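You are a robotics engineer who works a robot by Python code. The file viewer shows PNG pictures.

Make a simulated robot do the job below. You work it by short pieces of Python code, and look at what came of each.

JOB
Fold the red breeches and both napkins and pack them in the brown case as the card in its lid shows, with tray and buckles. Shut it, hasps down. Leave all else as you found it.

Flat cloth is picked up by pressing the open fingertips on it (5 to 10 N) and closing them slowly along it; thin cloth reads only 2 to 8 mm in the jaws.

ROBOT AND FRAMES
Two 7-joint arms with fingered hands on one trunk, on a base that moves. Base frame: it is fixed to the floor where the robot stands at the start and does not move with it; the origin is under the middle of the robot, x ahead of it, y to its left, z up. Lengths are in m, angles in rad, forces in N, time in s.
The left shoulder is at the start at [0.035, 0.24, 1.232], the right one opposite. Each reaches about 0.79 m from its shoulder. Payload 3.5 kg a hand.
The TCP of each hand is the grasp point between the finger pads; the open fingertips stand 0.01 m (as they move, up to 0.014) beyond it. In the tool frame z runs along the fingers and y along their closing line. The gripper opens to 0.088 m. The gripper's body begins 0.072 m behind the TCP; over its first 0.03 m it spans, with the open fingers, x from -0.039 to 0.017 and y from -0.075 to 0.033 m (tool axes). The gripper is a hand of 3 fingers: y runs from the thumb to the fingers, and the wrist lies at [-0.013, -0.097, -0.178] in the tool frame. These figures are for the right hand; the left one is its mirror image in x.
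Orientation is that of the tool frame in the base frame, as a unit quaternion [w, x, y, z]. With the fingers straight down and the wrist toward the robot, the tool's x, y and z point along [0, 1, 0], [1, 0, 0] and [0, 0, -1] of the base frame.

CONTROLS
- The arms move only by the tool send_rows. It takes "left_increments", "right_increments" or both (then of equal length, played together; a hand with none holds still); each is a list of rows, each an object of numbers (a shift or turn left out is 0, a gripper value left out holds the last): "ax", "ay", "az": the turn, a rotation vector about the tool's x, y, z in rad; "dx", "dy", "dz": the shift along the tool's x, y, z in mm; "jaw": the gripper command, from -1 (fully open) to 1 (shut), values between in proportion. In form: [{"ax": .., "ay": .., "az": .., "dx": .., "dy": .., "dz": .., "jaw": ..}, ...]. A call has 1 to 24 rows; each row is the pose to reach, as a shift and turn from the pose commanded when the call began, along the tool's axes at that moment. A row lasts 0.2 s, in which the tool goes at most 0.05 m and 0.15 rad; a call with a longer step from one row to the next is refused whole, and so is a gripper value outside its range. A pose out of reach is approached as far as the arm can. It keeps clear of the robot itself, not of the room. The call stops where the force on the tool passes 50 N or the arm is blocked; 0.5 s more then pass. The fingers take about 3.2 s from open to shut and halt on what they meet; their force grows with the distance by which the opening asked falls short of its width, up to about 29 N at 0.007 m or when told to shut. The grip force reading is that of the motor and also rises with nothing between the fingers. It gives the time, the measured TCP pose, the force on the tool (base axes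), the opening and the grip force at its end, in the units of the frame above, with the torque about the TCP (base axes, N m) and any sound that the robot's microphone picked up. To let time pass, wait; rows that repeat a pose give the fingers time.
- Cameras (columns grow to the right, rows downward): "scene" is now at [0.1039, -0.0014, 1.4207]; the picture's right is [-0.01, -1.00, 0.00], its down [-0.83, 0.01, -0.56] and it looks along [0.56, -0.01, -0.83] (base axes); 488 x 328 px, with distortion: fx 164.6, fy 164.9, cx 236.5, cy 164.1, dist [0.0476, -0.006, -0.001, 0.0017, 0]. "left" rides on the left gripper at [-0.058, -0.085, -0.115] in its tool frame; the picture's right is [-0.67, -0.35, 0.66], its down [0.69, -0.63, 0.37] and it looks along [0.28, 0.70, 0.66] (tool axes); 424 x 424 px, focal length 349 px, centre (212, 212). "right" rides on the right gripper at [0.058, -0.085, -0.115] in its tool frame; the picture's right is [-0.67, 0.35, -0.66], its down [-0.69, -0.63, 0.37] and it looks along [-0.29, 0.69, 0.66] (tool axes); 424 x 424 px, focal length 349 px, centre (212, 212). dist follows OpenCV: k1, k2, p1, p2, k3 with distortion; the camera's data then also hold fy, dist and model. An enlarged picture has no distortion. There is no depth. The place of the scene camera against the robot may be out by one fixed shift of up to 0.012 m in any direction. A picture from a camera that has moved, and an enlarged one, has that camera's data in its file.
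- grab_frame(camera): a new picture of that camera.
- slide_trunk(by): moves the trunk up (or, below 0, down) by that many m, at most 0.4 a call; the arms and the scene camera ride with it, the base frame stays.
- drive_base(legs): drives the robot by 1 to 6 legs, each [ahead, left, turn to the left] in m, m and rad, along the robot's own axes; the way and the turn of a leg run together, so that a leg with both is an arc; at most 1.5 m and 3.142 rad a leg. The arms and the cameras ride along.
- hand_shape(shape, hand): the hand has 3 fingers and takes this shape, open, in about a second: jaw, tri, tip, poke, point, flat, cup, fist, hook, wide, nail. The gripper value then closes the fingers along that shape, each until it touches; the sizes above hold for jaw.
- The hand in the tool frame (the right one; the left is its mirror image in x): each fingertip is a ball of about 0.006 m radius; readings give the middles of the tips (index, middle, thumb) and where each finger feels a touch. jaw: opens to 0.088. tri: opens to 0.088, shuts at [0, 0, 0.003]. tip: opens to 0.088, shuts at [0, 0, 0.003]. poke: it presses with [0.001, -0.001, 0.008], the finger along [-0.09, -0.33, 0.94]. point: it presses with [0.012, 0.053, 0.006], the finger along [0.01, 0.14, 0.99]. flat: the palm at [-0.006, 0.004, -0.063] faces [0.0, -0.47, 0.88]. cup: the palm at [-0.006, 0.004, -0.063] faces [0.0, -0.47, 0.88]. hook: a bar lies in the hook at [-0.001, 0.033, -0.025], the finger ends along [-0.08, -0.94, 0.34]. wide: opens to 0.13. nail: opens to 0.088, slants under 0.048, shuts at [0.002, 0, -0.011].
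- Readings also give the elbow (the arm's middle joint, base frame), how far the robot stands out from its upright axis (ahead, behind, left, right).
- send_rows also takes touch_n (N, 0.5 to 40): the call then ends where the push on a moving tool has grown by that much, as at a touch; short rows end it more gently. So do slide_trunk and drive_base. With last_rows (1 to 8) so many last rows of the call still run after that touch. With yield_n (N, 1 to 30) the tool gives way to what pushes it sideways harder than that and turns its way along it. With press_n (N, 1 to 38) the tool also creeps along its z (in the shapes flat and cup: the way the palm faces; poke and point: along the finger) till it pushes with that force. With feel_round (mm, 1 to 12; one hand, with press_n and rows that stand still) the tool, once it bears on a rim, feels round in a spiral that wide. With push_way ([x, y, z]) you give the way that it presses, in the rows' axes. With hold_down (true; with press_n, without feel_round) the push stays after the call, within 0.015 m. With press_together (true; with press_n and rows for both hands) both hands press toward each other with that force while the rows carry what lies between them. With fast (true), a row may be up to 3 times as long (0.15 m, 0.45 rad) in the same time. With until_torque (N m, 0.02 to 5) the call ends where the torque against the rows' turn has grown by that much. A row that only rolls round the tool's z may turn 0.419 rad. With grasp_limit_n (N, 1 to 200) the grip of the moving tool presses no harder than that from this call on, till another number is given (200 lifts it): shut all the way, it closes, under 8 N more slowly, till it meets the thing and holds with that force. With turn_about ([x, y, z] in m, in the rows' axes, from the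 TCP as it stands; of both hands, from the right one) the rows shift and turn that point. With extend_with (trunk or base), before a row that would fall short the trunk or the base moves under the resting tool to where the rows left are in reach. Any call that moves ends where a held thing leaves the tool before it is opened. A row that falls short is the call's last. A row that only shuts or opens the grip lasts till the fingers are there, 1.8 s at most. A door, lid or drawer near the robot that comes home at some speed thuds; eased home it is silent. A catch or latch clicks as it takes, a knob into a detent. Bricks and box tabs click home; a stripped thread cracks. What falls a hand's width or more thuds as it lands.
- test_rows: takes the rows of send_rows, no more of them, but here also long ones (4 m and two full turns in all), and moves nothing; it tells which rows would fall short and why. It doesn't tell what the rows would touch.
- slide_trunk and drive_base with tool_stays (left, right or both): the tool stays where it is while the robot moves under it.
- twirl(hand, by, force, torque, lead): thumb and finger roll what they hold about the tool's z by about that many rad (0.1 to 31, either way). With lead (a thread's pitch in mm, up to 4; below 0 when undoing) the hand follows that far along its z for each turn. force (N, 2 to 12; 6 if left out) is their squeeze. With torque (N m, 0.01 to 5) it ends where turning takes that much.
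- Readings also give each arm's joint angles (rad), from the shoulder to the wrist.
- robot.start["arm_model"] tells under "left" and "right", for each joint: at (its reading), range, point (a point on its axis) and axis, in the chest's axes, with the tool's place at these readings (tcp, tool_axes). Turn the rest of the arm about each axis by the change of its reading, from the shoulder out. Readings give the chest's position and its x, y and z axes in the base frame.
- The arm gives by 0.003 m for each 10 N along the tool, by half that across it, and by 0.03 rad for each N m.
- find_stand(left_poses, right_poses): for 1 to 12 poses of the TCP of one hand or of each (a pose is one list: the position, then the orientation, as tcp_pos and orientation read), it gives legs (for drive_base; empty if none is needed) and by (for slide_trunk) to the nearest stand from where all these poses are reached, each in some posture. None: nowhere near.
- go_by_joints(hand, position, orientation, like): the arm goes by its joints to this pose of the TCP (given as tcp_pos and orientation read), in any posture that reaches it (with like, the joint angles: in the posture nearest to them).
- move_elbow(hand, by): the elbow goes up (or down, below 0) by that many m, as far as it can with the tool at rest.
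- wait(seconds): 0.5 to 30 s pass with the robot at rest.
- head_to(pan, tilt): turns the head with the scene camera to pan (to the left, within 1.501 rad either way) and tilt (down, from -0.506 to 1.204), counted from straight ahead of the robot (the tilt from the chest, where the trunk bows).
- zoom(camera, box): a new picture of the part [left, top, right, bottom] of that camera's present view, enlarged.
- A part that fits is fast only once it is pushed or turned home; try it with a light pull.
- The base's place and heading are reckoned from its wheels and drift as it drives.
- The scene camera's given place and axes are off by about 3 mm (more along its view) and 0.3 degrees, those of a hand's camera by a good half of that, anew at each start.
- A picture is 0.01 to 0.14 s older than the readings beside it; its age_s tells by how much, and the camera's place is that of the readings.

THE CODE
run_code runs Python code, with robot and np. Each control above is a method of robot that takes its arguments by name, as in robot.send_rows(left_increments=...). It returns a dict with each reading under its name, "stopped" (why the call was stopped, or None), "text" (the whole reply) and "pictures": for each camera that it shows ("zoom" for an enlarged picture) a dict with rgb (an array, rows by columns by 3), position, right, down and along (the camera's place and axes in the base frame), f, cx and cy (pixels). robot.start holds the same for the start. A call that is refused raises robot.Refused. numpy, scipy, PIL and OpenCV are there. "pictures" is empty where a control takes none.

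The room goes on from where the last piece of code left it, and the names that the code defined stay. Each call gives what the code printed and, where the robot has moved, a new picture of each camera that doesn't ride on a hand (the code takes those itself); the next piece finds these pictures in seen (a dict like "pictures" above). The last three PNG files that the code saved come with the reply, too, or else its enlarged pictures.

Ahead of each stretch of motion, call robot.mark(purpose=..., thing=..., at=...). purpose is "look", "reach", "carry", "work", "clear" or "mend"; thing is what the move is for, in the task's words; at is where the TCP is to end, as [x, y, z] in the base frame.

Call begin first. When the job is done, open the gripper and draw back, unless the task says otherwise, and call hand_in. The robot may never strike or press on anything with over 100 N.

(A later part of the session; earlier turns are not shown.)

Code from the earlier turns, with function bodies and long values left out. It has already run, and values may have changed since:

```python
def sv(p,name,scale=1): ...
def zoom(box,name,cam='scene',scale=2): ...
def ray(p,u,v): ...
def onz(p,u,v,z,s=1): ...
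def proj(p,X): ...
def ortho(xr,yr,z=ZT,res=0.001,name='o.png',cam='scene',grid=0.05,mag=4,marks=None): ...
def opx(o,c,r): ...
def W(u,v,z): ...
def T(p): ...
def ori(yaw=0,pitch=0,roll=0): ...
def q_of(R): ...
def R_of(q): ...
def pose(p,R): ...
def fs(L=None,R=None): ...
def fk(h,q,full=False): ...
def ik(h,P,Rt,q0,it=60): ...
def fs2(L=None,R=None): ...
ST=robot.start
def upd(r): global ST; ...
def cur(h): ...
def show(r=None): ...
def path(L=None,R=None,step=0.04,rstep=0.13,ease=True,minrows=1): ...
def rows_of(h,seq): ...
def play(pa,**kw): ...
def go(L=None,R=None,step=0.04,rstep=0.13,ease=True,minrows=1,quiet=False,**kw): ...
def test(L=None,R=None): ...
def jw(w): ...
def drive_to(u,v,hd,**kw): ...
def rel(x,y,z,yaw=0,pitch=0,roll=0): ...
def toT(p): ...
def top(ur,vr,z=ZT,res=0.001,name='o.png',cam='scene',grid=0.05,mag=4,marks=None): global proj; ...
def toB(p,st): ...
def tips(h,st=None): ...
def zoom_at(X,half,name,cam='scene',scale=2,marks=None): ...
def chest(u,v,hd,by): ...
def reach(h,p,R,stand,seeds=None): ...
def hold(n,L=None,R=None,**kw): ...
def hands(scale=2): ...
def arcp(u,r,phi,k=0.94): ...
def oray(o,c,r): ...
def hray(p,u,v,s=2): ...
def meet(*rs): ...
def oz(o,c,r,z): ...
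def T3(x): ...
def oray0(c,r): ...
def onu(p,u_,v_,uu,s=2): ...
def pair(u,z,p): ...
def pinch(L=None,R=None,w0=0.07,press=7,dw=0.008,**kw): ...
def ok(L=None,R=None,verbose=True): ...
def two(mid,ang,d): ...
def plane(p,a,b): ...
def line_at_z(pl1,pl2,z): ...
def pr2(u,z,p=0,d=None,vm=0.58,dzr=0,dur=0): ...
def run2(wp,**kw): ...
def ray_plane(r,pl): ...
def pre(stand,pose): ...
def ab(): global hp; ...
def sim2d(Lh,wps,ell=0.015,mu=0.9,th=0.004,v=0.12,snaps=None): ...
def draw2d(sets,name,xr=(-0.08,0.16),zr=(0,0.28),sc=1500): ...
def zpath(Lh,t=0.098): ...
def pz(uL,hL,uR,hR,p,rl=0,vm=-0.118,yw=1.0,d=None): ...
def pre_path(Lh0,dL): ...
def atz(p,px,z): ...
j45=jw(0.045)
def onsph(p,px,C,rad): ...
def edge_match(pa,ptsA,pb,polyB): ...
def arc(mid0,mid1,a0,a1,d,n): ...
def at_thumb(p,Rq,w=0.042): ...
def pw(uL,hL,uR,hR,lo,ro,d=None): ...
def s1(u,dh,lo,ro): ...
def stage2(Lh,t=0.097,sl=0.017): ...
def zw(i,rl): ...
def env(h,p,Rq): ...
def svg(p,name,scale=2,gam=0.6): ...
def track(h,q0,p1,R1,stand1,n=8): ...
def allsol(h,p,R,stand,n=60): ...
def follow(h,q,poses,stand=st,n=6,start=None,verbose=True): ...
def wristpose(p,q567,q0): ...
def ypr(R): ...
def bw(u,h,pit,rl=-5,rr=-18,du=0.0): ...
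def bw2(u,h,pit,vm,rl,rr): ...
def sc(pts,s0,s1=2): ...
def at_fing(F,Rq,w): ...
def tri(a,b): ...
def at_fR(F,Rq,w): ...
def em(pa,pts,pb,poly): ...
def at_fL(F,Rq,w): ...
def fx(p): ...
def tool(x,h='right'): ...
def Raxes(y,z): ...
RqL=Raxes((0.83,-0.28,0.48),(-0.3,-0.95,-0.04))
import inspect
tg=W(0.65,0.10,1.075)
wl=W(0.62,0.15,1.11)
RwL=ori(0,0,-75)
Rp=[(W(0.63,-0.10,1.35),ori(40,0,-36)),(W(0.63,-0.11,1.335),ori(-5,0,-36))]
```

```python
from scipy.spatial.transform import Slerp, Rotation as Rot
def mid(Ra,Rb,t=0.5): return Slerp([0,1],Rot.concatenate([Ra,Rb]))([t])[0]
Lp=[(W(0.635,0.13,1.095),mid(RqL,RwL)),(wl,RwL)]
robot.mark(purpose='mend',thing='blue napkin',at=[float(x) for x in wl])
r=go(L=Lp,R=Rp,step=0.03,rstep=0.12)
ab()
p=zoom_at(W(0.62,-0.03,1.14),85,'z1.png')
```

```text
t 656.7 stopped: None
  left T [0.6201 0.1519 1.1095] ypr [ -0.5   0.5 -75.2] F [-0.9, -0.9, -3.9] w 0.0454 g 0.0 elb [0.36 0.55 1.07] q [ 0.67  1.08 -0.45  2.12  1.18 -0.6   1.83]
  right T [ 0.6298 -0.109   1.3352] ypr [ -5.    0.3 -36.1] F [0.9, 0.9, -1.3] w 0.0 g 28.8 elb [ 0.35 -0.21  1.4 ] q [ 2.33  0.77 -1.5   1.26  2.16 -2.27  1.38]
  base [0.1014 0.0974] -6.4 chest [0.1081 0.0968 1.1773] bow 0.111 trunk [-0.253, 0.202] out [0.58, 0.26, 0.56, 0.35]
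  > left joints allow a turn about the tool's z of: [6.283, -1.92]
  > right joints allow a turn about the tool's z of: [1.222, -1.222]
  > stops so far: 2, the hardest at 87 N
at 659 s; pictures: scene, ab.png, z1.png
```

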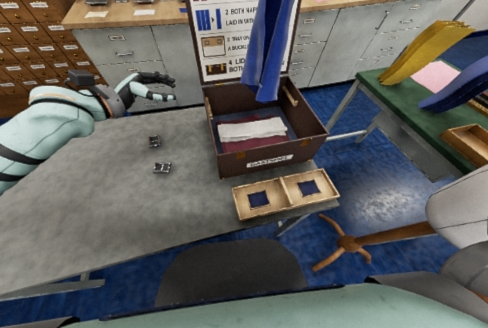

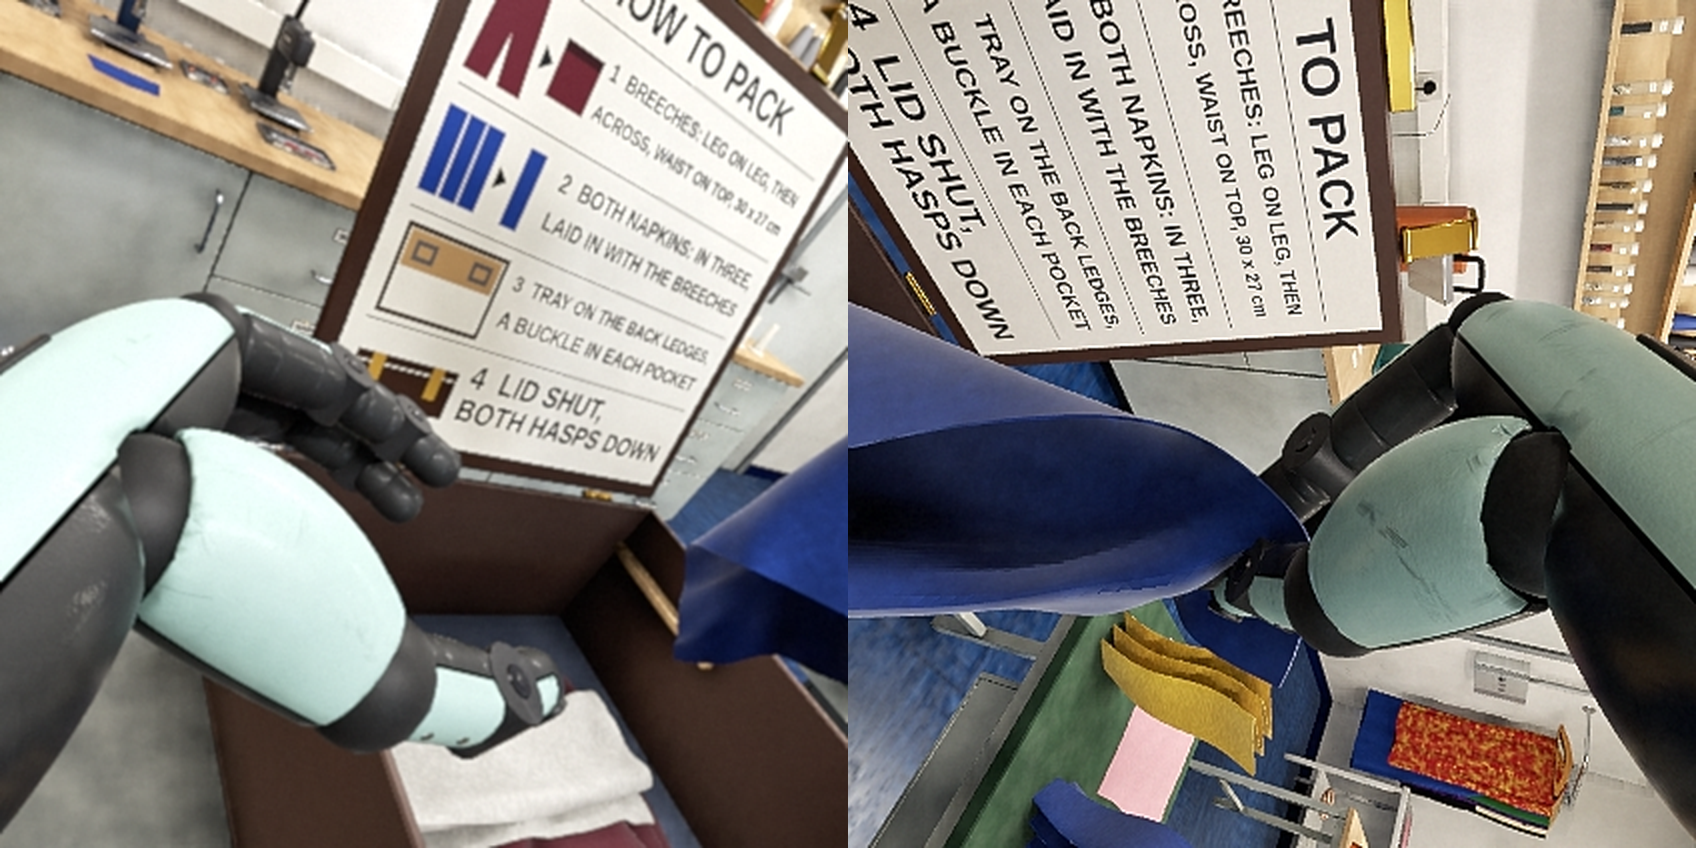

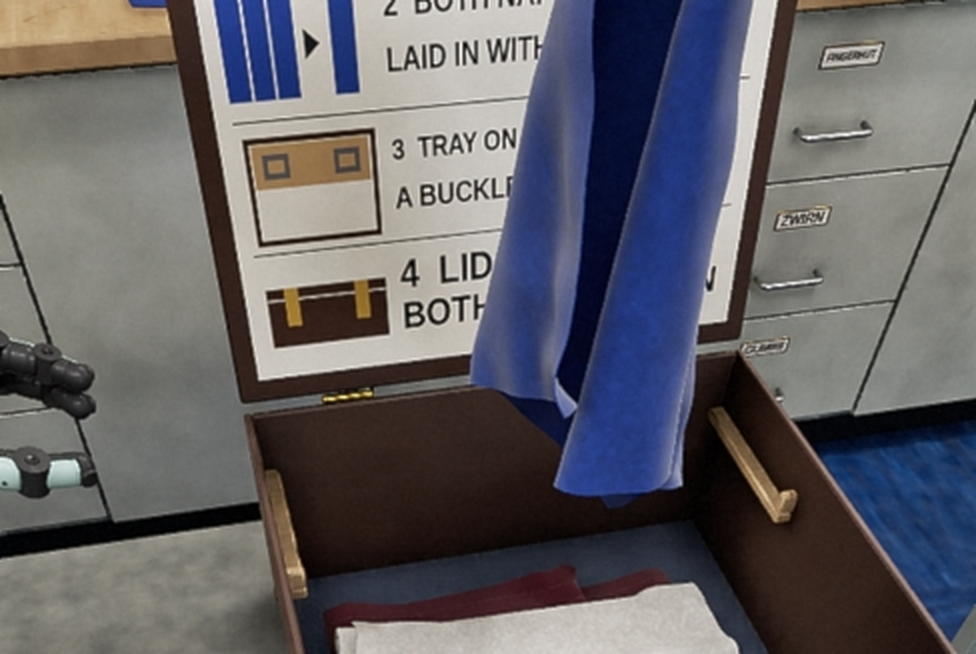

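```python
p=zoom_at(W(0.60,-0.08,1.10),36,'z1.png')
pz=p
svg(p,'z1.png',2,0.6)
q=robot.zoom(camera='right',box=[0,130,240,370])['pictures']['zoom']
svg(q,'z2.png',2,0.55)
q2=robot.zoom(camera='left',box=[304,220,424,340])['pictures']['zoom']
svg(q2,'z3.png',2,0.55)
for h in ['left','right']:
    print([np.round(j['range'],2).tolist() for j in robot.start['arm_model'][h]['joints']] if 'joints' in robot.start['arm_model'][h] else robot.start['arm_model'][h].keys())
```

```text
dict_keys(['at', 'range', 'point', 'axis', 'slides', 'tcp', 'tool_axes'])
dict_keys(['at', 'range', 'point', 'axis', 'slides', 'tcp', 'tool_axes'])
at 660 s; pictures: z1.png, z2.png, z3.png
```

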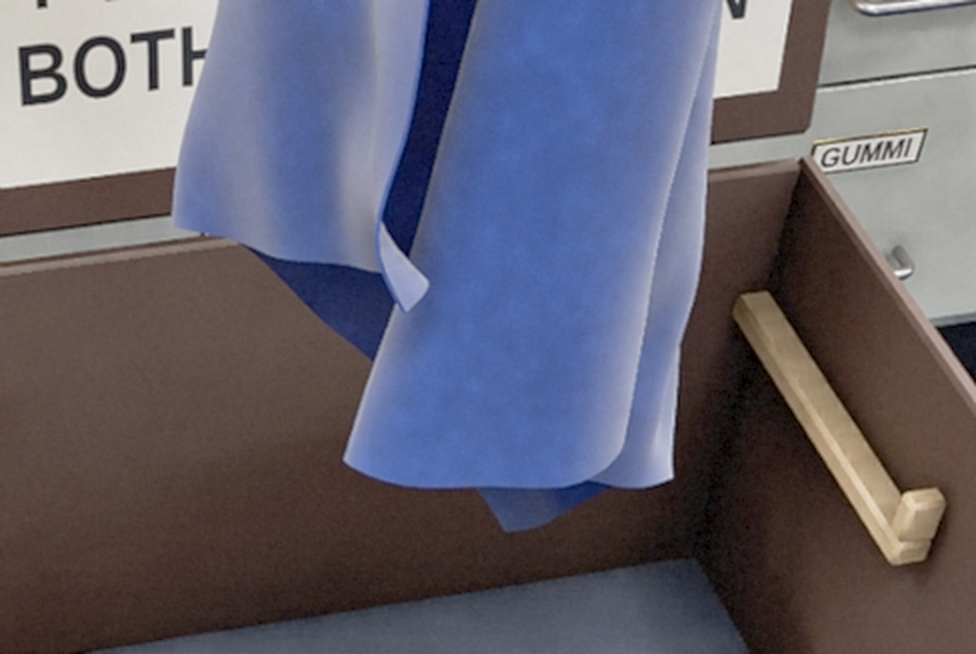

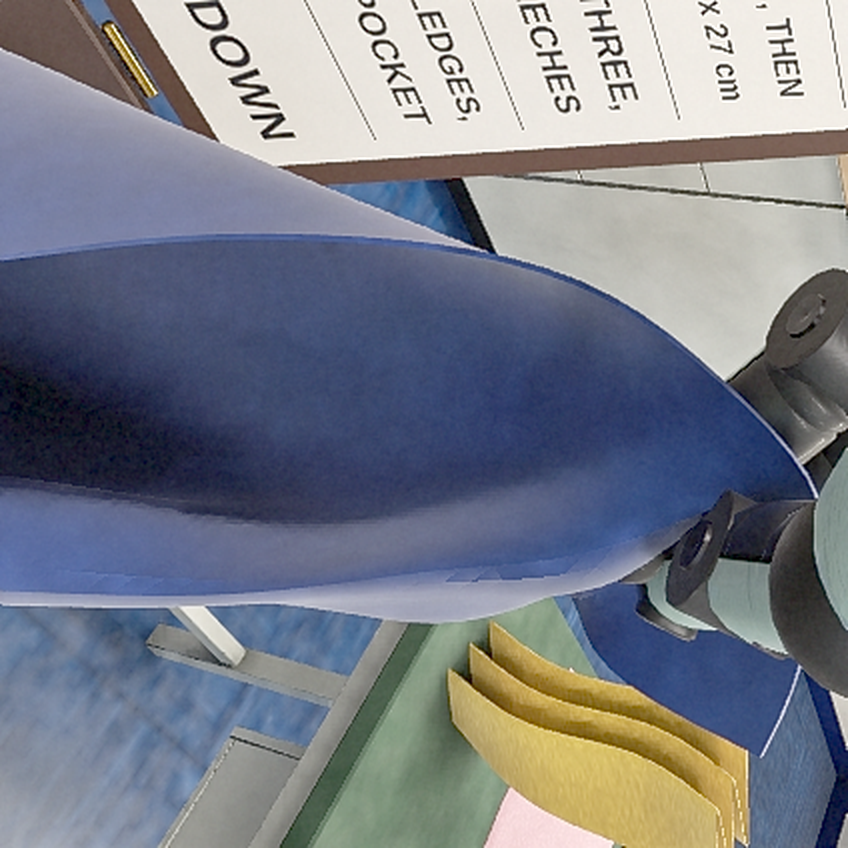

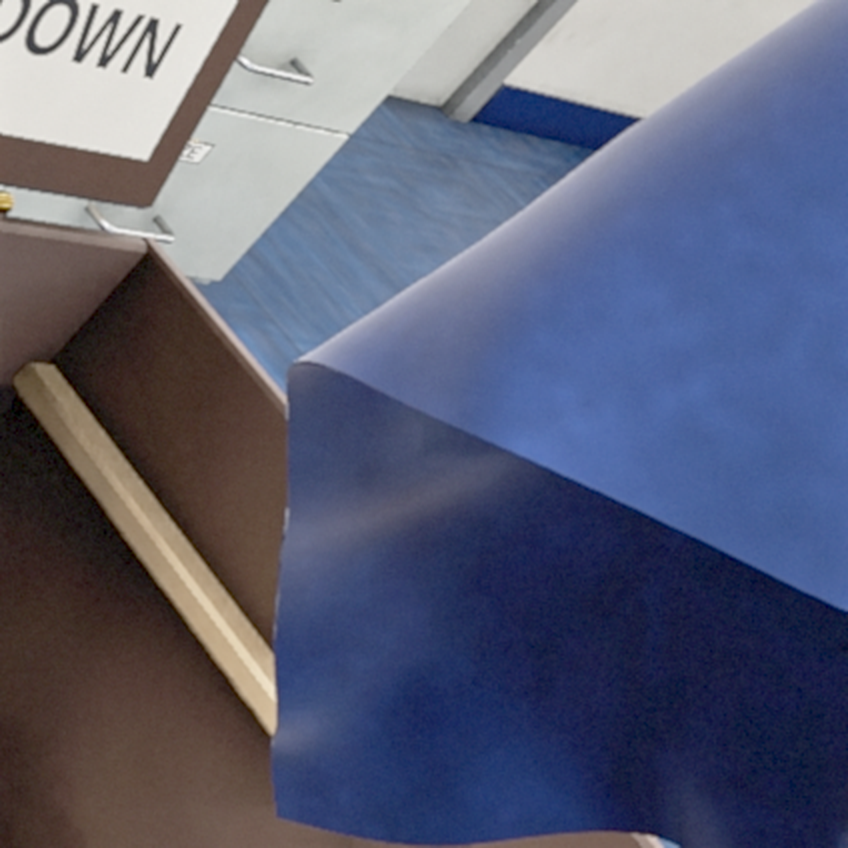

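```python
print(np.round(robot.start['arm_model']['left']['range'],2), np.round(robot.start['arm_model']['right']['range'],2))
D=cur('right')[0]
def onsph(p,x,y,C,Rr):
    o,d=hray(p,x,y)
    b=np.dot(o-C,d); c=np.dot(o-C,o-C)-Rr**2
    return [o+d*(-b+s*np.sqrt(b*b-c)) for s in (-1,1)] if b*b>c else None
pf=fx(pz)
for nm,xy in dict(B=(428,285),B2=(407,311),Lf=(173,222),Rf=(345,458),A=(508,531),e=(382,222)).items():
    for Rr in (0.24,0.255,0.27):
        s=onsph(pf,*xy,D,Rr)
        print(nm,Rr,[np.round(T(x),3) for x in s] if s else None)
# Lf by triangulation with the left cam
print(np.round(T(meet(hray(pf,173,222),hray(q2,296,363))[0] if isinstance(meet(hray(pf,173,222),hray(q2,296,363)),tuple) else meet(hray(pf,173,222),hray(q2,296,363))),3))
print(meet(hray(pf,173,222),hray(q2,296,363)))
print(meet(hray(pf,508,531),hray(q2,278,815)))
```

```text
[[-1.15  2.97]
 [-0.4   2.57]
 [-2.57  2.57]
 [ 0.03  2.51]
 [-2.86  2.86]
 [-2.86  2.86]
 [-3.    3.  ]] [[-1.15  2.97]
 [-0.4   2.57]
 [-2.57  2.57]
 [ 0.03  2.51]
 [-2.86  2.86]
 [-2.86  2.86]
 [-3.    3.  ]]
B 0.24 None
B 0.255 None
B 0.27 [array([0.47 , 0.055, 1.192]), array([0.609, 0.026, 1.102])]
B2 0.24 None
B2 0.255 None
B2 0.27 [array([0.48 , 0.055, 1.183]), array([0.591, 0.033, 1.109])]
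Lf 0.24 None
Lf 0.255 None
Lf 0.27 None
Rf 0.24 None
Rf 0.255 None
Rf 0.27 None
A 0.24 None
A 0.255 None
A 0.27 None
e 0.24 None
e 0.255 [array([0.528, 0.051, 1.165]), array([0.565, 0.044, 1.142])]
e 0.27 [array([0.47 , 0.062, 1.201]), array([0.624, 0.034, 1.106])]
[0.678 0.07  1.073]
(array([ 0.6807, -0.0401,  1.0726]), [0.0006, 0.0006])
(array([ 0.6752, -0.1292,  0.982 ]), [0.0015, 0.0015])
at 660 s; pictures: none, as the robot has not moved
```

```python
D=T(cur('right')[0])
for nm,xy in dict(B=(428,285),B2=(407,311),Lf=(173,222),Rf=(345,458),A=(508,531),e=(382,222),Rr=(673,480)).items():
    for Rr in (0.24,0.255,0.27,0.285):
        s=onsph(pf,*xy,D,Rr)
        print(nm,Rr,[np.round(x,3) for x in s] if s else None)
print(np.linalg.norm(np.array([0.6807,-0.0401,1.0726])-D),np.linalg.norm(np.array([0.6752,-0.1292,0.982])-D))
```

```text
B 0.24 [array([ 0.451, -0.013,  1.207]), array([ 0.611, -0.074,  1.099])]
B 0.255 [array([ 0.426, -0.003,  1.224]), array([ 0.636, -0.084,  1.082])]
B 0.27 [array([0.405, 0.005, 1.238]), array([ 0.657, -0.092,  1.067])]
B 0.285 [array([0.386, 0.012, 1.251]), array([ 0.676, -0.099,  1.054])]
B2 0.24 [array([ 0.456, -0.013,  1.201]), array([ 0.6  , -0.066,  1.101])]
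B2 0.255 [array([ 0.429, -0.003,  1.219]), array([ 0.627, -0.076,  1.082])]
B2 0.27 [array([0.407, 0.006, 1.235]), array([ 0.649, -0.085,  1.067])]
B2 0.285 [array([0.387, 0.013, 1.248]), array([ 0.669, -0.092,  1.053])]
Lf 0.24 [array([0.467, 0.013, 1.208]), array([ 0.622, -0.025,  1.11 ])]
Lf 0.255 [array([0.439, 0.02 , 1.225]), array([ 0.65 , -0.032,  1.093])]
Lf 0.27 [array([0.416, 0.026, 1.24 ]), array([ 0.673, -0.038,  1.078])]
Lf 0.285 [array([0.396, 0.031, 1.253]), array([ 0.693, -0.043,  1.065])]
Rf 0.24 None
Rf 0.255 [array([ 0.452, -0.005,  1.185]), array([ 0.566, -0.045,  1.097])]
Rf 0.27 [array([0.42 , 0.006, 1.21 ]), array([ 0.597, -0.056,  1.072])]
Rf 0.285 [array([0.396, 0.014, 1.228]), array([ 0.621, -0.065,  1.054])]
A 0.24 None
A 0.255 [array([ 0.453, -0.029,  1.17 ]), array([ 0.531, -0.064,  1.104])]
A 0.27 [array([ 0.417, -0.013,  1.2  ]), array([ 0.568, -0.081,  1.074])]
A 0.285 [array([ 3.920e-01, -1.000e-03,  1.221e+00]), array([ 0.592, -0.092,  1.053])]
e 0.24 [array([ 0.448, -0.006,  1.217]), array([ 0.633, -0.071,  1.098])]
e 0.255 [array([0.425, 0.003, 1.232]), array([ 0.656, -0.079,  1.083])]
e 0.27 [array([0.405, 0.01 , 1.245]), array([ 0.677, -0.086,  1.07 ])]
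e 0.285 [array([0.386, 0.017, 1.257]), array([ 0.695, -0.093,  1.058])]
Rr 0.24 [array([ 0.485, -0.068,  1.148]), array([ 0.499, -0.075,  1.137])]
Rr 0.255 [array([ 0.431, -0.038,  1.193]), array([ 0.554, -0.105,  1.092])]
Rr 0.27 [array([ 0.404, -0.023,  1.215]), array([ 0.581, -0.12 ,  1.07 ])]
Rr 0.285 [array([ 0.383, -0.012,  1.232]), array([ 0.602, -0.132,  1.052])]
0.27621871768582223 0.3566783424880181
at 660 s; pictures: none, as the robot has not moved
```

```python
qR=np.array([2.33,0.77,-1.5,1.26,2.16,-2.27,1.38])
sd=(0.1013,0.0977,-6.4,-0.057)
for rl in (-36,-20):
    P=[(W(0.62,-0.13,1.33),ori(-25,0,(rl-36)/2)),(W(0.61,-0.15,1.325),ori(-45,0,rl)),(W(0.60,-0.16,1.32),ori(-65,0,rl))]
    follow('right',qR,P,stand=sd)
    print(ok(R=P))
```

```text
[ 0.62 -0.13  1.33] [ 2.41  0.66 -1.74  1.06  2.4  -2.44  1.66] err 0.0000 elb [ 0.35 -0.18  1.41]
[ 0.61  -0.15   1.325] [ 2.46  0.53 -2.04  0.82  2.75 -2.62  1.9 ] err 0.0001 elb [ 0.36 -0.14  1.4 ]
[ 0.6  -0.16  1.32] [ 2.24  0.24 -2.17  0.06  2.83 -2.83  1.85] err 0.0494 elb [ 0.41 -0.08  1.32]
  NOT OK: right hand would fall short: row 8, 9, 10 (row 8: joint 5 at its end (1 is at the shoulder); short by 0.006 m and 0.122 rad; the last pose is in reach with the trunk moved by 0.1 m; with extend_with the robot looks for a place from which the rows are in reach)
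False
[ 0.62 -0.13  1.33] [ 2.4   0.73 -1.68  1.1   2.38 -2.37  1.69] err 0.0005 elb [ 0.35 -0.2   1.41]
[ 0.61  -0.15   1.325] [ 2.47  0.72 -1.88  1.04  2.6  -2.42  2.01] err 0.0004 elb [ 0.34 -0.19  1.42]
[ 0.6  -0.16  1.32] [ 2.46  0.68 -1.97  0.94  2.83 -2.66  2.4 ] err 0.0204 elb [ 0.35 -0.18  1.41]
  NOT OK: right hand would fall short: row 10 (row 10: joint 5 at its end (1 is at the shoulder); short by 0.004 m and 0.087 rad; the last pose is in reach with the trunk moved by 0.05 m; with extend_with the robot looks for a place from which the rows are in reach)
False
at 660 s; pictures: scene
```

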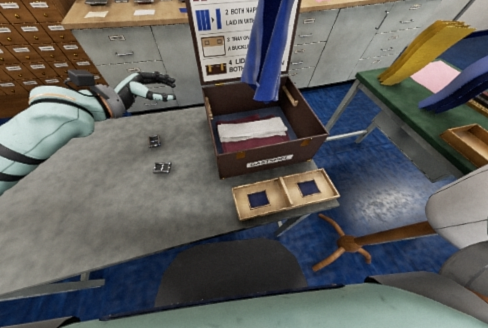

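```python
qL=np.array([0.67,1.08,-0.45,2.12,1.18,-0.6,1.83])
Lp=[(W(0.555,0.015,1.15),ori(40,0,-75))]
Rp=[(W(0.62,-0.12,1.33),ori(-30,0,-36))]
follow('left',qL,Lp+[(W(0.62,-0.07,1.15),ori(40,0,-75)),(W(0.62,-0.08,1.10),ori(40,0,-75))],stand=sd)
if ok(L=Lp,R=Rp):
    robot.mark(purpose='mend',thing='blue napkin',at=[float(x) for x in Lp[-1][0]])
    r=go(L=Lp,R=Rp,step=0.03,rstep=0.1)
    robot.wait(seconds=0.5) if False else None
    ab()
    pz=zoom_at(W(0.61,-0.07,1.15),60,'z1.png')
```

```text
[0.555 0.015 1.15 ] [ 0.91  0.1  -0.72  2.26  0.39 -2.26  2.93] err 0.0001 elb [0.4  0.28 0.97]
[ 0.62 -0.07  1.15] [ 1.13  0.05 -0.75  1.82  0.31 -1.97  2.97] err 0.0000 elb [0.43 0.24 1.02]
[ 0.62 -0.08  1.1 ] [ 1.04  0.03 -0.82  1.76  0.16 -1.84  2.97] err 0.0003 elb [0.42 0.24 1.  ]
t 662.4 stopped: None
  left T [0.5547 0.013  1.1504] ypr [ 40.5  -0.6 -74.9] F [0.3, -1.7, -4.4] w 0.0451 g 0.0 elb [0.38 0.26 0.96] q [ 0.82  0.   -0.68  2.27  0.25 -2.17  2.76]
  right T [ 0.6207 -0.1206  1.3295] ypr [-30.   -0.4 -35.8] F [-0.5, -0.3, -0.9] w 0.0 g 28.8 elb [ 0.36 -0.15  1.41] q [ 2.44  0.59 -1.83  0.97  2.52 -2.49  1.74]
  base [0.1014 0.0974] -6.4 chest [0.1083 0.0955 1.1769] bow 0.112 trunk [-0.253, 0.202] out [0.59, 0.26, 0.31, 0.3]
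  > left joints allow a turn about the tool's z of: [4.712, -0.175]
  > right joints allow a turn about the tool's z of: [0.524, -1.222]
  > stops so far: 2, the hardest at 87 N
at 664 s; pictures: scene, ab.png, z1.png
```

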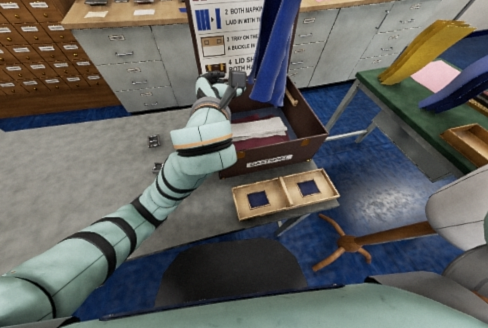

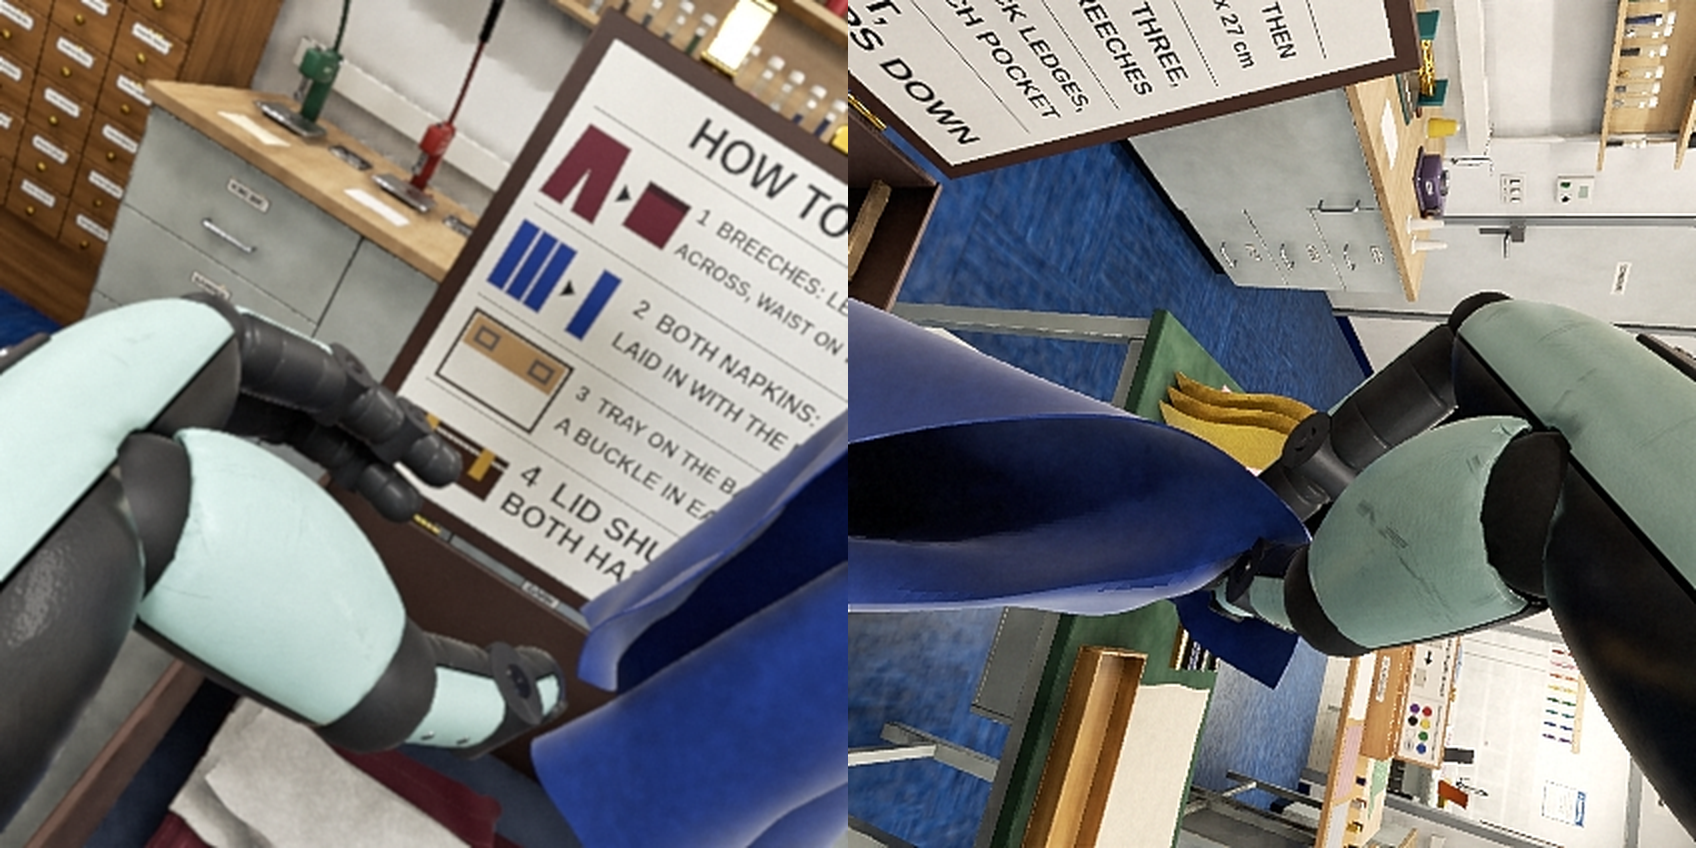

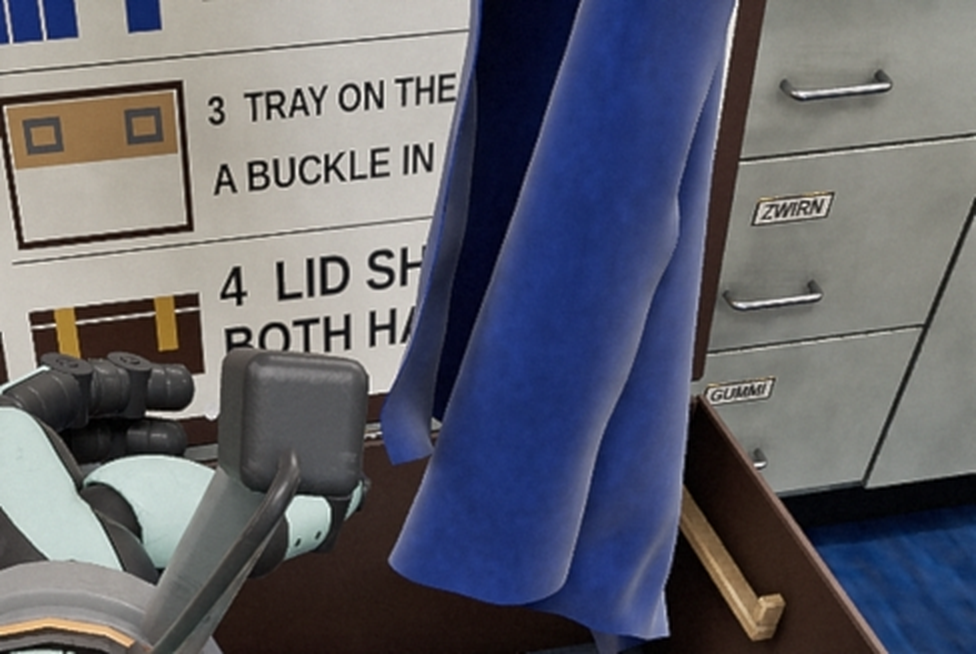

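```python
ql=robot.zoom(camera='left',box=[254,220,424,390])['pictures']['zoom']
svg(ql,'z2.png',2,0.55)
pz=zoom_at(W(0.62,-0.06,1.11),26,'z1.png')
svg(pz,'z1.png',2,0.55)
```

```text
at 664 s; pictures: z2.png, z1.png
```

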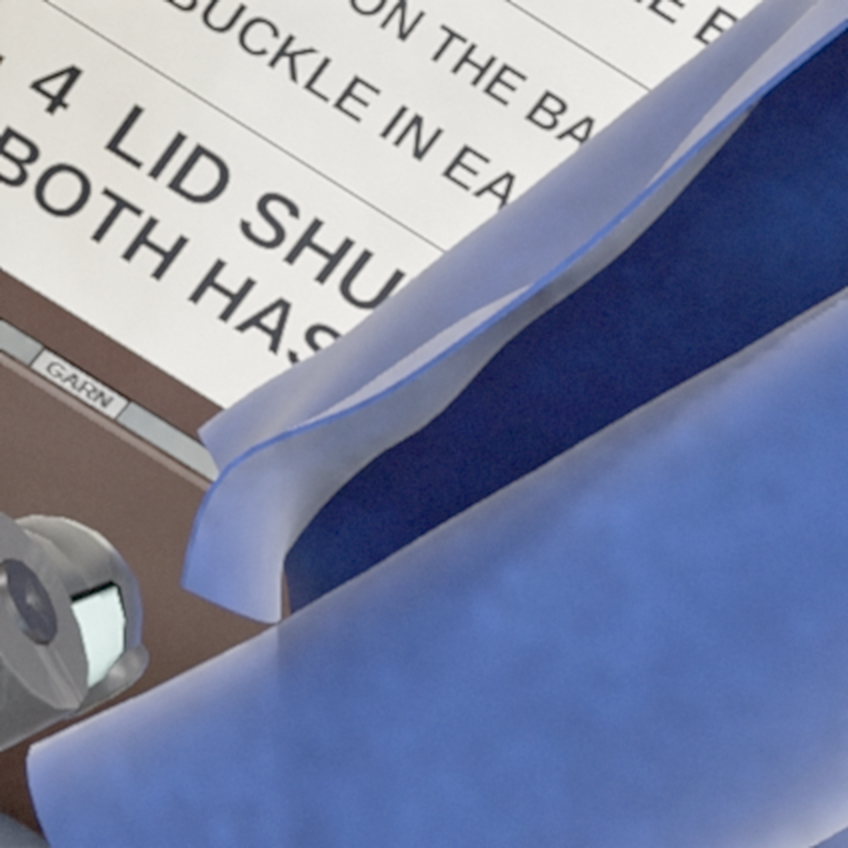

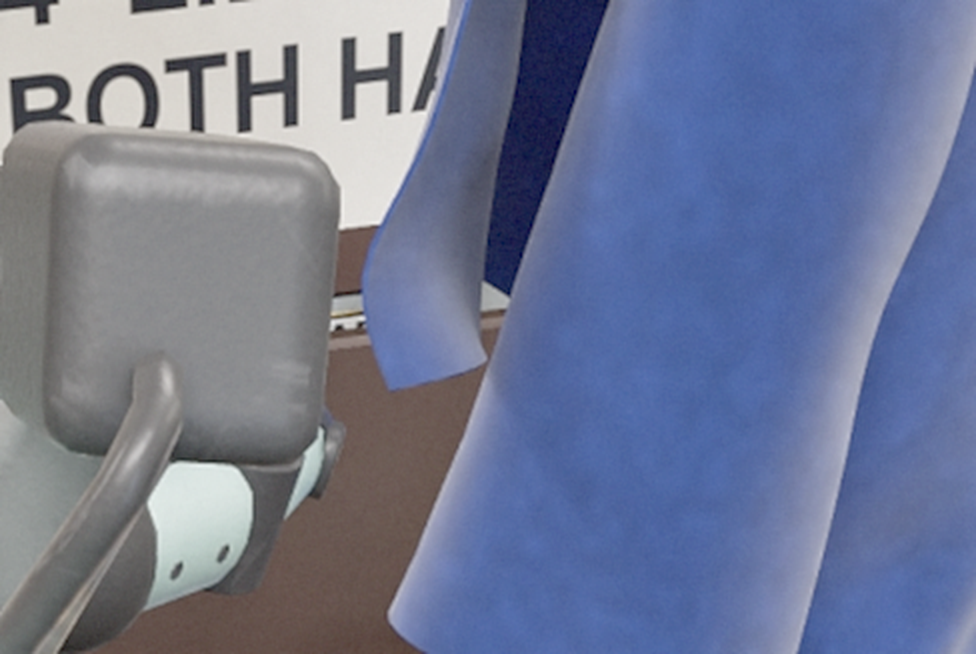

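```python
pf=fx(pz)
pts={}
for nm,(a,b) in dict(B=((390,390),(181,587)),bend=((487,360),(280,622)),Rf=((388,612),(27,753)),e1=((366,270),(222,472))).items():
    m=meet(hray(pf,*a),hray(ql,*b)); pts[nm]=m[0]
    print(nm,np.round(m[0],4),m[1],'tool',np.round(tool(m[0],'left'),4),'dist D',round(np.linalg.norm(m[0]-T(cur('right')[0])),3))
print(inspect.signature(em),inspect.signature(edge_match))
print(T(pf['position']) if 'position' in pf else pf.keys(), T(ql['position']))
```

```text
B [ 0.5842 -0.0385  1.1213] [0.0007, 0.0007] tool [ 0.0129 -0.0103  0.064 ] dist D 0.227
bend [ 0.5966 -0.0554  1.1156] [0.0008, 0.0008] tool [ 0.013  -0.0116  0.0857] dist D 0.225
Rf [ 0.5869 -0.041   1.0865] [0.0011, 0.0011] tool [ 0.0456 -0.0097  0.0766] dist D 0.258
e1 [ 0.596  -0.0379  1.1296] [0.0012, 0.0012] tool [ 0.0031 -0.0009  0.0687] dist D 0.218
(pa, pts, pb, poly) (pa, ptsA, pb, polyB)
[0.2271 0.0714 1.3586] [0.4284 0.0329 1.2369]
at 664 s; pictures: none, as the robot has not moved
```

```python
D0=np.array([0.6298,-0.109,1.3352]); D1=T(cur('right')[0])
Rz=Rot.from_euler('z',-25,degrees=True)
def oldray(a,b):
    a=Rz.apply(np.array(a)-D0)+D1; b=Rz.apply(np.array(b)-D0)+D1
    return a,(b-a)/np.linalg.norm(b-a)
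old=dict(B=oldray((0.386,0.012,1.251),(0.676,-0.099,1.054)),B2=oldray((0.387,0.013,1.248),(0.669,-0.092,1.053)),Rf=oldray((0.396,0.014,1.228),(0.621,-0.065,1.054)),e=oldray((0.386,0.017,1.257),(0.695,-0.093,1.058)))
for nm,(a,b) in dict(B=((390,390),(181,587)),bend=((487,360),(280,622)),Rf=((388,612),(27,753)),e1=((366,270),(222,472))).items():
    for k,o in old.items():
        m=meet(hray(pf,*a),hray(ql,*b),o)
        if max(m[1])<0.005: print(nm,k,np.round(m[0],4),m[1],'tool',np.round(tool(m[0],'left'),4),'dist D',round(np.linalg.norm(m[0]-D1),3))
```

```text
B B [ 0.5732 -0.0346  1.1305] [0.0011, 0.0021, 0.0026] tool [ 0.0067 -0.0163  0.0519] dist D 0.222
B B2 [ 0.58   -0.037   1.1243] [0.0007, 0.0008, 0.0001] tool [ 0.0111 -0.0126  0.0595] dist D 0.225
bend B [ 0.5921 -0.0535  1.118 ] [0.0014, 0.0005, 0.0012] tool [ 0.0118 -0.0139  0.0809] dist D 0.224
bend B2 [ 0.5989 -0.0561  1.1117] [0.0028, 0.0013, 0.004] tool [ 0.0163 -0.0103  0.0886] dist D 0.228
Rf Rf [ 0.5969 -0.0447  1.0798] [0.0003, 0.0027, 0.0026] tool [ 0.0497 -0.0044  0.0872] dist D 0.262
e1 B [ 0.5673 -0.0273  1.1451] [0.004, 0.0019, 0.0048] tool [-0.005  -0.0162  0.039 ] dist D 0.213
e1 e [ 0.586  -0.0344  1.1366] [0.0008, 0.0019, 0.0012] tool [-0.0013 -0.0063  0.0581] dist D 0.214
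at 664 s; pictures: none, as the robot has not moved
```

```python
p0,R0=cur('left')[:2]
def tl(x,y,z): return p0+R0.apply([x,y,z])
Lp=[(tl(-0.008,-0.002,0.025),R0,jw(0.027)),(tl(-0.008,-0.002,0.058),R0,jw(0.027))]
print(ok(L=[l[:2] for l in Lp]))
robot.mark(purpose='mend',thing='blue napkin',at=[float(x) for x in tl(-0.008,-0.002,0.078)])
r=go(L=Lp,step=0.012)
ab()
ql=robot.zoom(camera='left',box=[180,190,380,390])['pictures']['zoom']
svg(ql,'z2.png',2,0.55)
```

```text
True
t 665.9 stopped: None
  left T [ 0.5905 -0.0326  1.1426] ypr [ 9.2 -0.  -0.1] F [-0.8, -1.7, -4.2] w 0.0259 g 0.0 elb [0.4  0.25 0.98] q [ 0.92  0.   -0.7   2.04  0.21 -2.02  2.81]
  right T [ 0.6204 -0.1208  1.3298] ypr [-67.7 -22.6  32.8] F [-0.5, -0.3, -0.8] w 0.0 g 28.7 elb [ 0.36 -0.15  1.41] q [ 2.44  0.59 -1.83  0.97  2.52 -2.49  1.74]
  base [0.1014 0.0973] -6.4 chest [0.1083 0.0953 1.1768] bow 0.112 trunk [-0.253, 0.202] out [0.59, 0.26, 0.31, 0.3]
  > left joints allow a turn about the tool's z of: [4.887, -0.349]
  > stops so far: 2, the hardest at 87 N
at 668 s; pictures: scene, ab.png, z2.png
```

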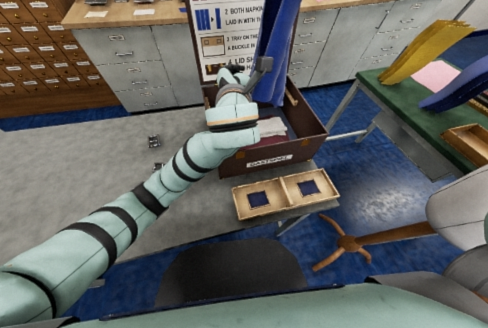

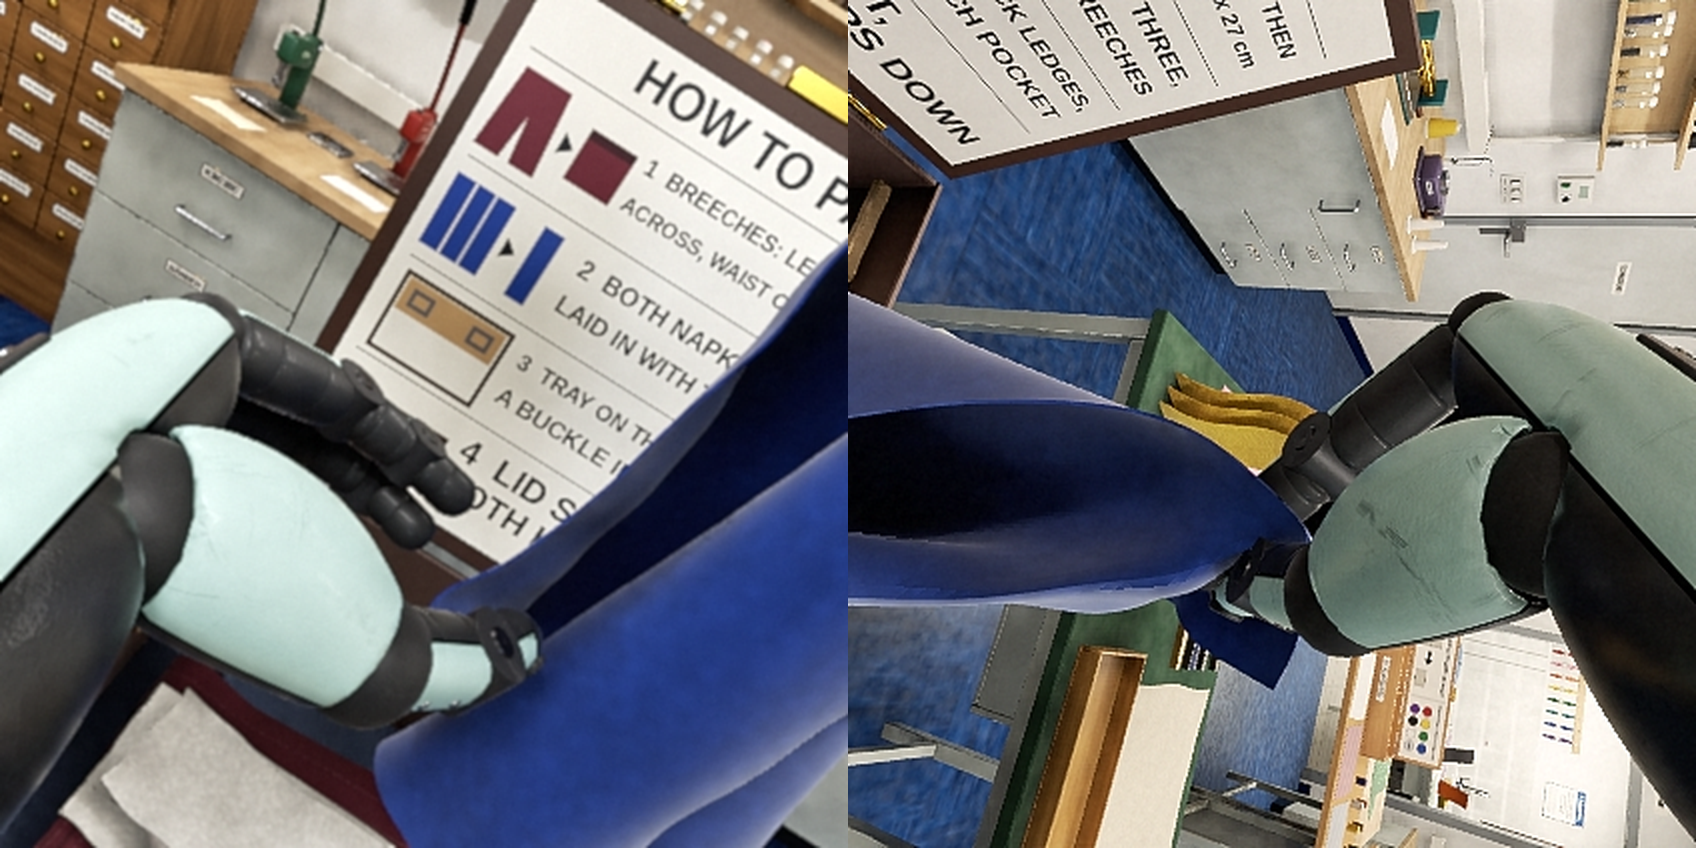

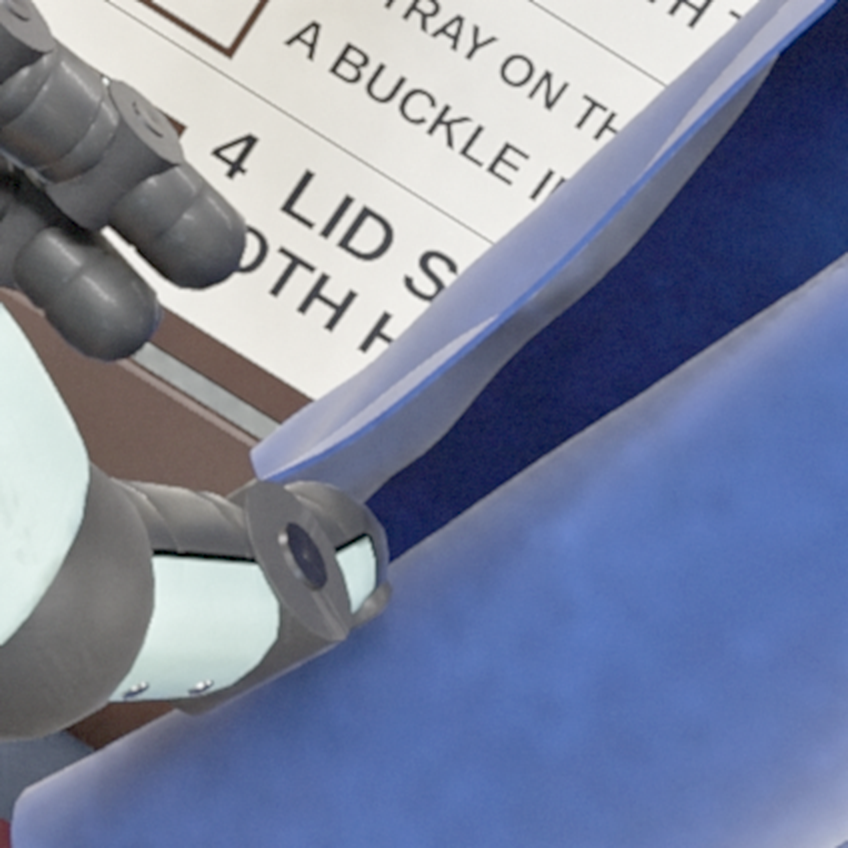

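```python
Rg=R0; pg=p0
R0=Rot.from_matrix(np.array([[0,1,0],[1,0,0],[0,0,-1.0]]).T)
import types,builtins
used=set()
def names(co):
    s=set(co.co_names)
    for c in co.co_consts:
        if isinstance(c,types.CodeType): s|=names(c)
    return s
G=globals()
for k,f in list(G.items()):
    if isinstance(f,types.FunctionType) and f.__code__.co_filename.startswith('code'):
        for n in names(f.__code__):
            if n in G and not isinstance(G[n],(types.FunctionType,types.ModuleType)) and not isinstance(G[n],type): used.add((n,k))
from collections import defaultdict
dd=defaultdict(list)
for n,k in used: dd[n].append(k)
print({n:v for n,v in dd.items()})
show()
```

```text
{'V': ['T', 'Raxes', 'W', 'toT', 'top'], 'U': ['W', 'toT', 'top', 'T', 'Raxes'], 'eL': ['zw'], 'TH': ['chest', 'show', 'rel', 'drive_to', 'ori', 'ypr', 'fs2', 'pre'], 'robot': ['play', 'ortho', 'top', 'zoom_at', 'test', 'drive_to', '_ortho', 'fs', 'pinch', 'ok', 'fs2', 'zoom', 'hands', 'hold'], 'vL': ['pair'], 'hp': ['ab'], 'ps': ['oray0'], 'LO': ['zw'], 'x': ['wristpose'], 'LL': ['s1', 'zw'], 'ST': ['upd', 'show', 'rel', 'cur', 'drive_to', 'tips', 'fs2', 'pre'], 'SH': ['fx'], 'lo_': ['allsol'], 'LR': ['s1', 'zw'], 'e': ['bw2', 'bw'], 'AM': ['reach', 'fk', 'ik', 'track'], 'D1': ['oldray'], 'Zv': ['W', 'toT', 'top', 'Raxes'], 'rng': ['allsol'], 'D0': ['oldray'], 'R0': ['ori', 'ypr', 'tl'], 'ZS': ['bw2', 'pw'], 'r_': ['reach', 'allsol', 'ik', 'path', 'wristpose'], 'SEEDS': ['reach'], 'dw': ['pw'], 'Rz': ['oldray'], 'eR': ['zw'], 'p0': ['tl'], 'vc': ['arcp'], 'VMz': ['pw'], 'C': ['wristpose'], 'hi_': ['allsol'], 'st': ['track'], 'vR': ['pair'], 'o0': ['oray0'], 'dn': ['pr2'], 'ENV': ['env'], 'Rc': ['wristpose']}
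t 665.9 stopped: None
  left T [ 0.5905 -0.0326  1.1426] ypr [ 40.7  -0.9 -75. ] F [-0.8, -1.7, -4.2] w 0.0259 g 0.0 elb [0.4  0.25 0.98] q [ 0.92  0.   -0.7   2.04  0.21 -2.02  2.81]
  right T [ 0.6204 -0.1208  1.3298] ypr [-30.   -0.2 -35.9] F [-0.5, -0.3, -0.8] w 0.0 g 28.7 elb [ 0.36 -0.15  1.41] q [ 2.44  0.59 -1.83  0.97  2.52 -2.49  1.74]
  base [0.1014 0.0973] -6.4 chest [0.1083 0.0953 1.1768] bow 0.112 trunk [-0.253, 0.202] out [0.59, 0.26, 0.31, 0.3]
  > left joints allow a turn about the tool's z of: [4.887, -0.349]
  > stops so far: 2, the hardest at 87 N
at 668 s; pictures: none, as the robot has not moved
```

```python
Lf=Rz.apply(np.array([0.6807,-0.0401,1.0726])-D0)+D1
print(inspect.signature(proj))
def pjT(p,X,s=2):
    c=T(p['position']); 
    d=W(*X)-np.array(p['position'])
    z=d@np.array(p['along']); return np.round([s*(p['cx']+p['f']*(d@np.array(p['right']))/z), s*(p['cy']+p['f']*(d@np.array(p['down']))/z)]), round(z,3)
for nm,X in dict(Lf=Lf,Rf=(0.5969,-0.0447,1.0798),B=(0.58,-0.037,1.1243),e1=(0.586,-0.0344,1.1366),bend=(0.594,-0.054,1.117)).items():
    print(nm,np.round(X,3),pjT(ql,X),np.round(tool(np.array(X),'left'),4))
tp=tips('left'); print(tp)
pz=zoom_at(W(0.61,-0.07,1.15),60,'z1.png')
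print(ST.get('text','')[:1500] if isinstance(ST,dict) else '')
```

```text
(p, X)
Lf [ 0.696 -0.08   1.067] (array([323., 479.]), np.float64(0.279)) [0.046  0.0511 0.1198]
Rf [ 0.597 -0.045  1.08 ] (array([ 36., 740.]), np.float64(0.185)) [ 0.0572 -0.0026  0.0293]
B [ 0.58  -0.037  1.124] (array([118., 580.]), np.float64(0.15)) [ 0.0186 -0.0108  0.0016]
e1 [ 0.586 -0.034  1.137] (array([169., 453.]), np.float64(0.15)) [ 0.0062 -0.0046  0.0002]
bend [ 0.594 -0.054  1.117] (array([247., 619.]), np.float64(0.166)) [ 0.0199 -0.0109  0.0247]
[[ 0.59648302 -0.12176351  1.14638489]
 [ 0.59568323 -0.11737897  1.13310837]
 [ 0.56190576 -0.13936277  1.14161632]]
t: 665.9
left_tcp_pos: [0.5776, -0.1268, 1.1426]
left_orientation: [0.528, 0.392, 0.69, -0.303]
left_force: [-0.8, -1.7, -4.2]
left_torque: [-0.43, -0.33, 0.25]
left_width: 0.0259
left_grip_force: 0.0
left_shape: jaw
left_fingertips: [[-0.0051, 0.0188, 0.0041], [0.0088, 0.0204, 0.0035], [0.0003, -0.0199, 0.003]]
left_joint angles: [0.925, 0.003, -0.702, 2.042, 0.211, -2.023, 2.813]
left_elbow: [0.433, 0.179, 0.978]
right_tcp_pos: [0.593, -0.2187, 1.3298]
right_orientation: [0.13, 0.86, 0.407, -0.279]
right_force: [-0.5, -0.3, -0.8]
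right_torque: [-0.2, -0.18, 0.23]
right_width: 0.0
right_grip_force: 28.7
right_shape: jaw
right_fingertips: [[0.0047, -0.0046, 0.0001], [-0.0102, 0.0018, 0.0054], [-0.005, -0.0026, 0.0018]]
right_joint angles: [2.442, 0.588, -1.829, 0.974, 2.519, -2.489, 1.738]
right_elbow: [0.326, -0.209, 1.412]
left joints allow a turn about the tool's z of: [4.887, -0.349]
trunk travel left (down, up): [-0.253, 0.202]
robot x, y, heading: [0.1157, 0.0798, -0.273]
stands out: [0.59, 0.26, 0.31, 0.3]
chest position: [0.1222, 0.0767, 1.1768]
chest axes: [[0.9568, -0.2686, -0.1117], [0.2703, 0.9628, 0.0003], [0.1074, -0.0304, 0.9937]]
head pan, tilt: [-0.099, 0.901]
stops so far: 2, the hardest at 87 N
at 668 s; pictures: z1.png
```

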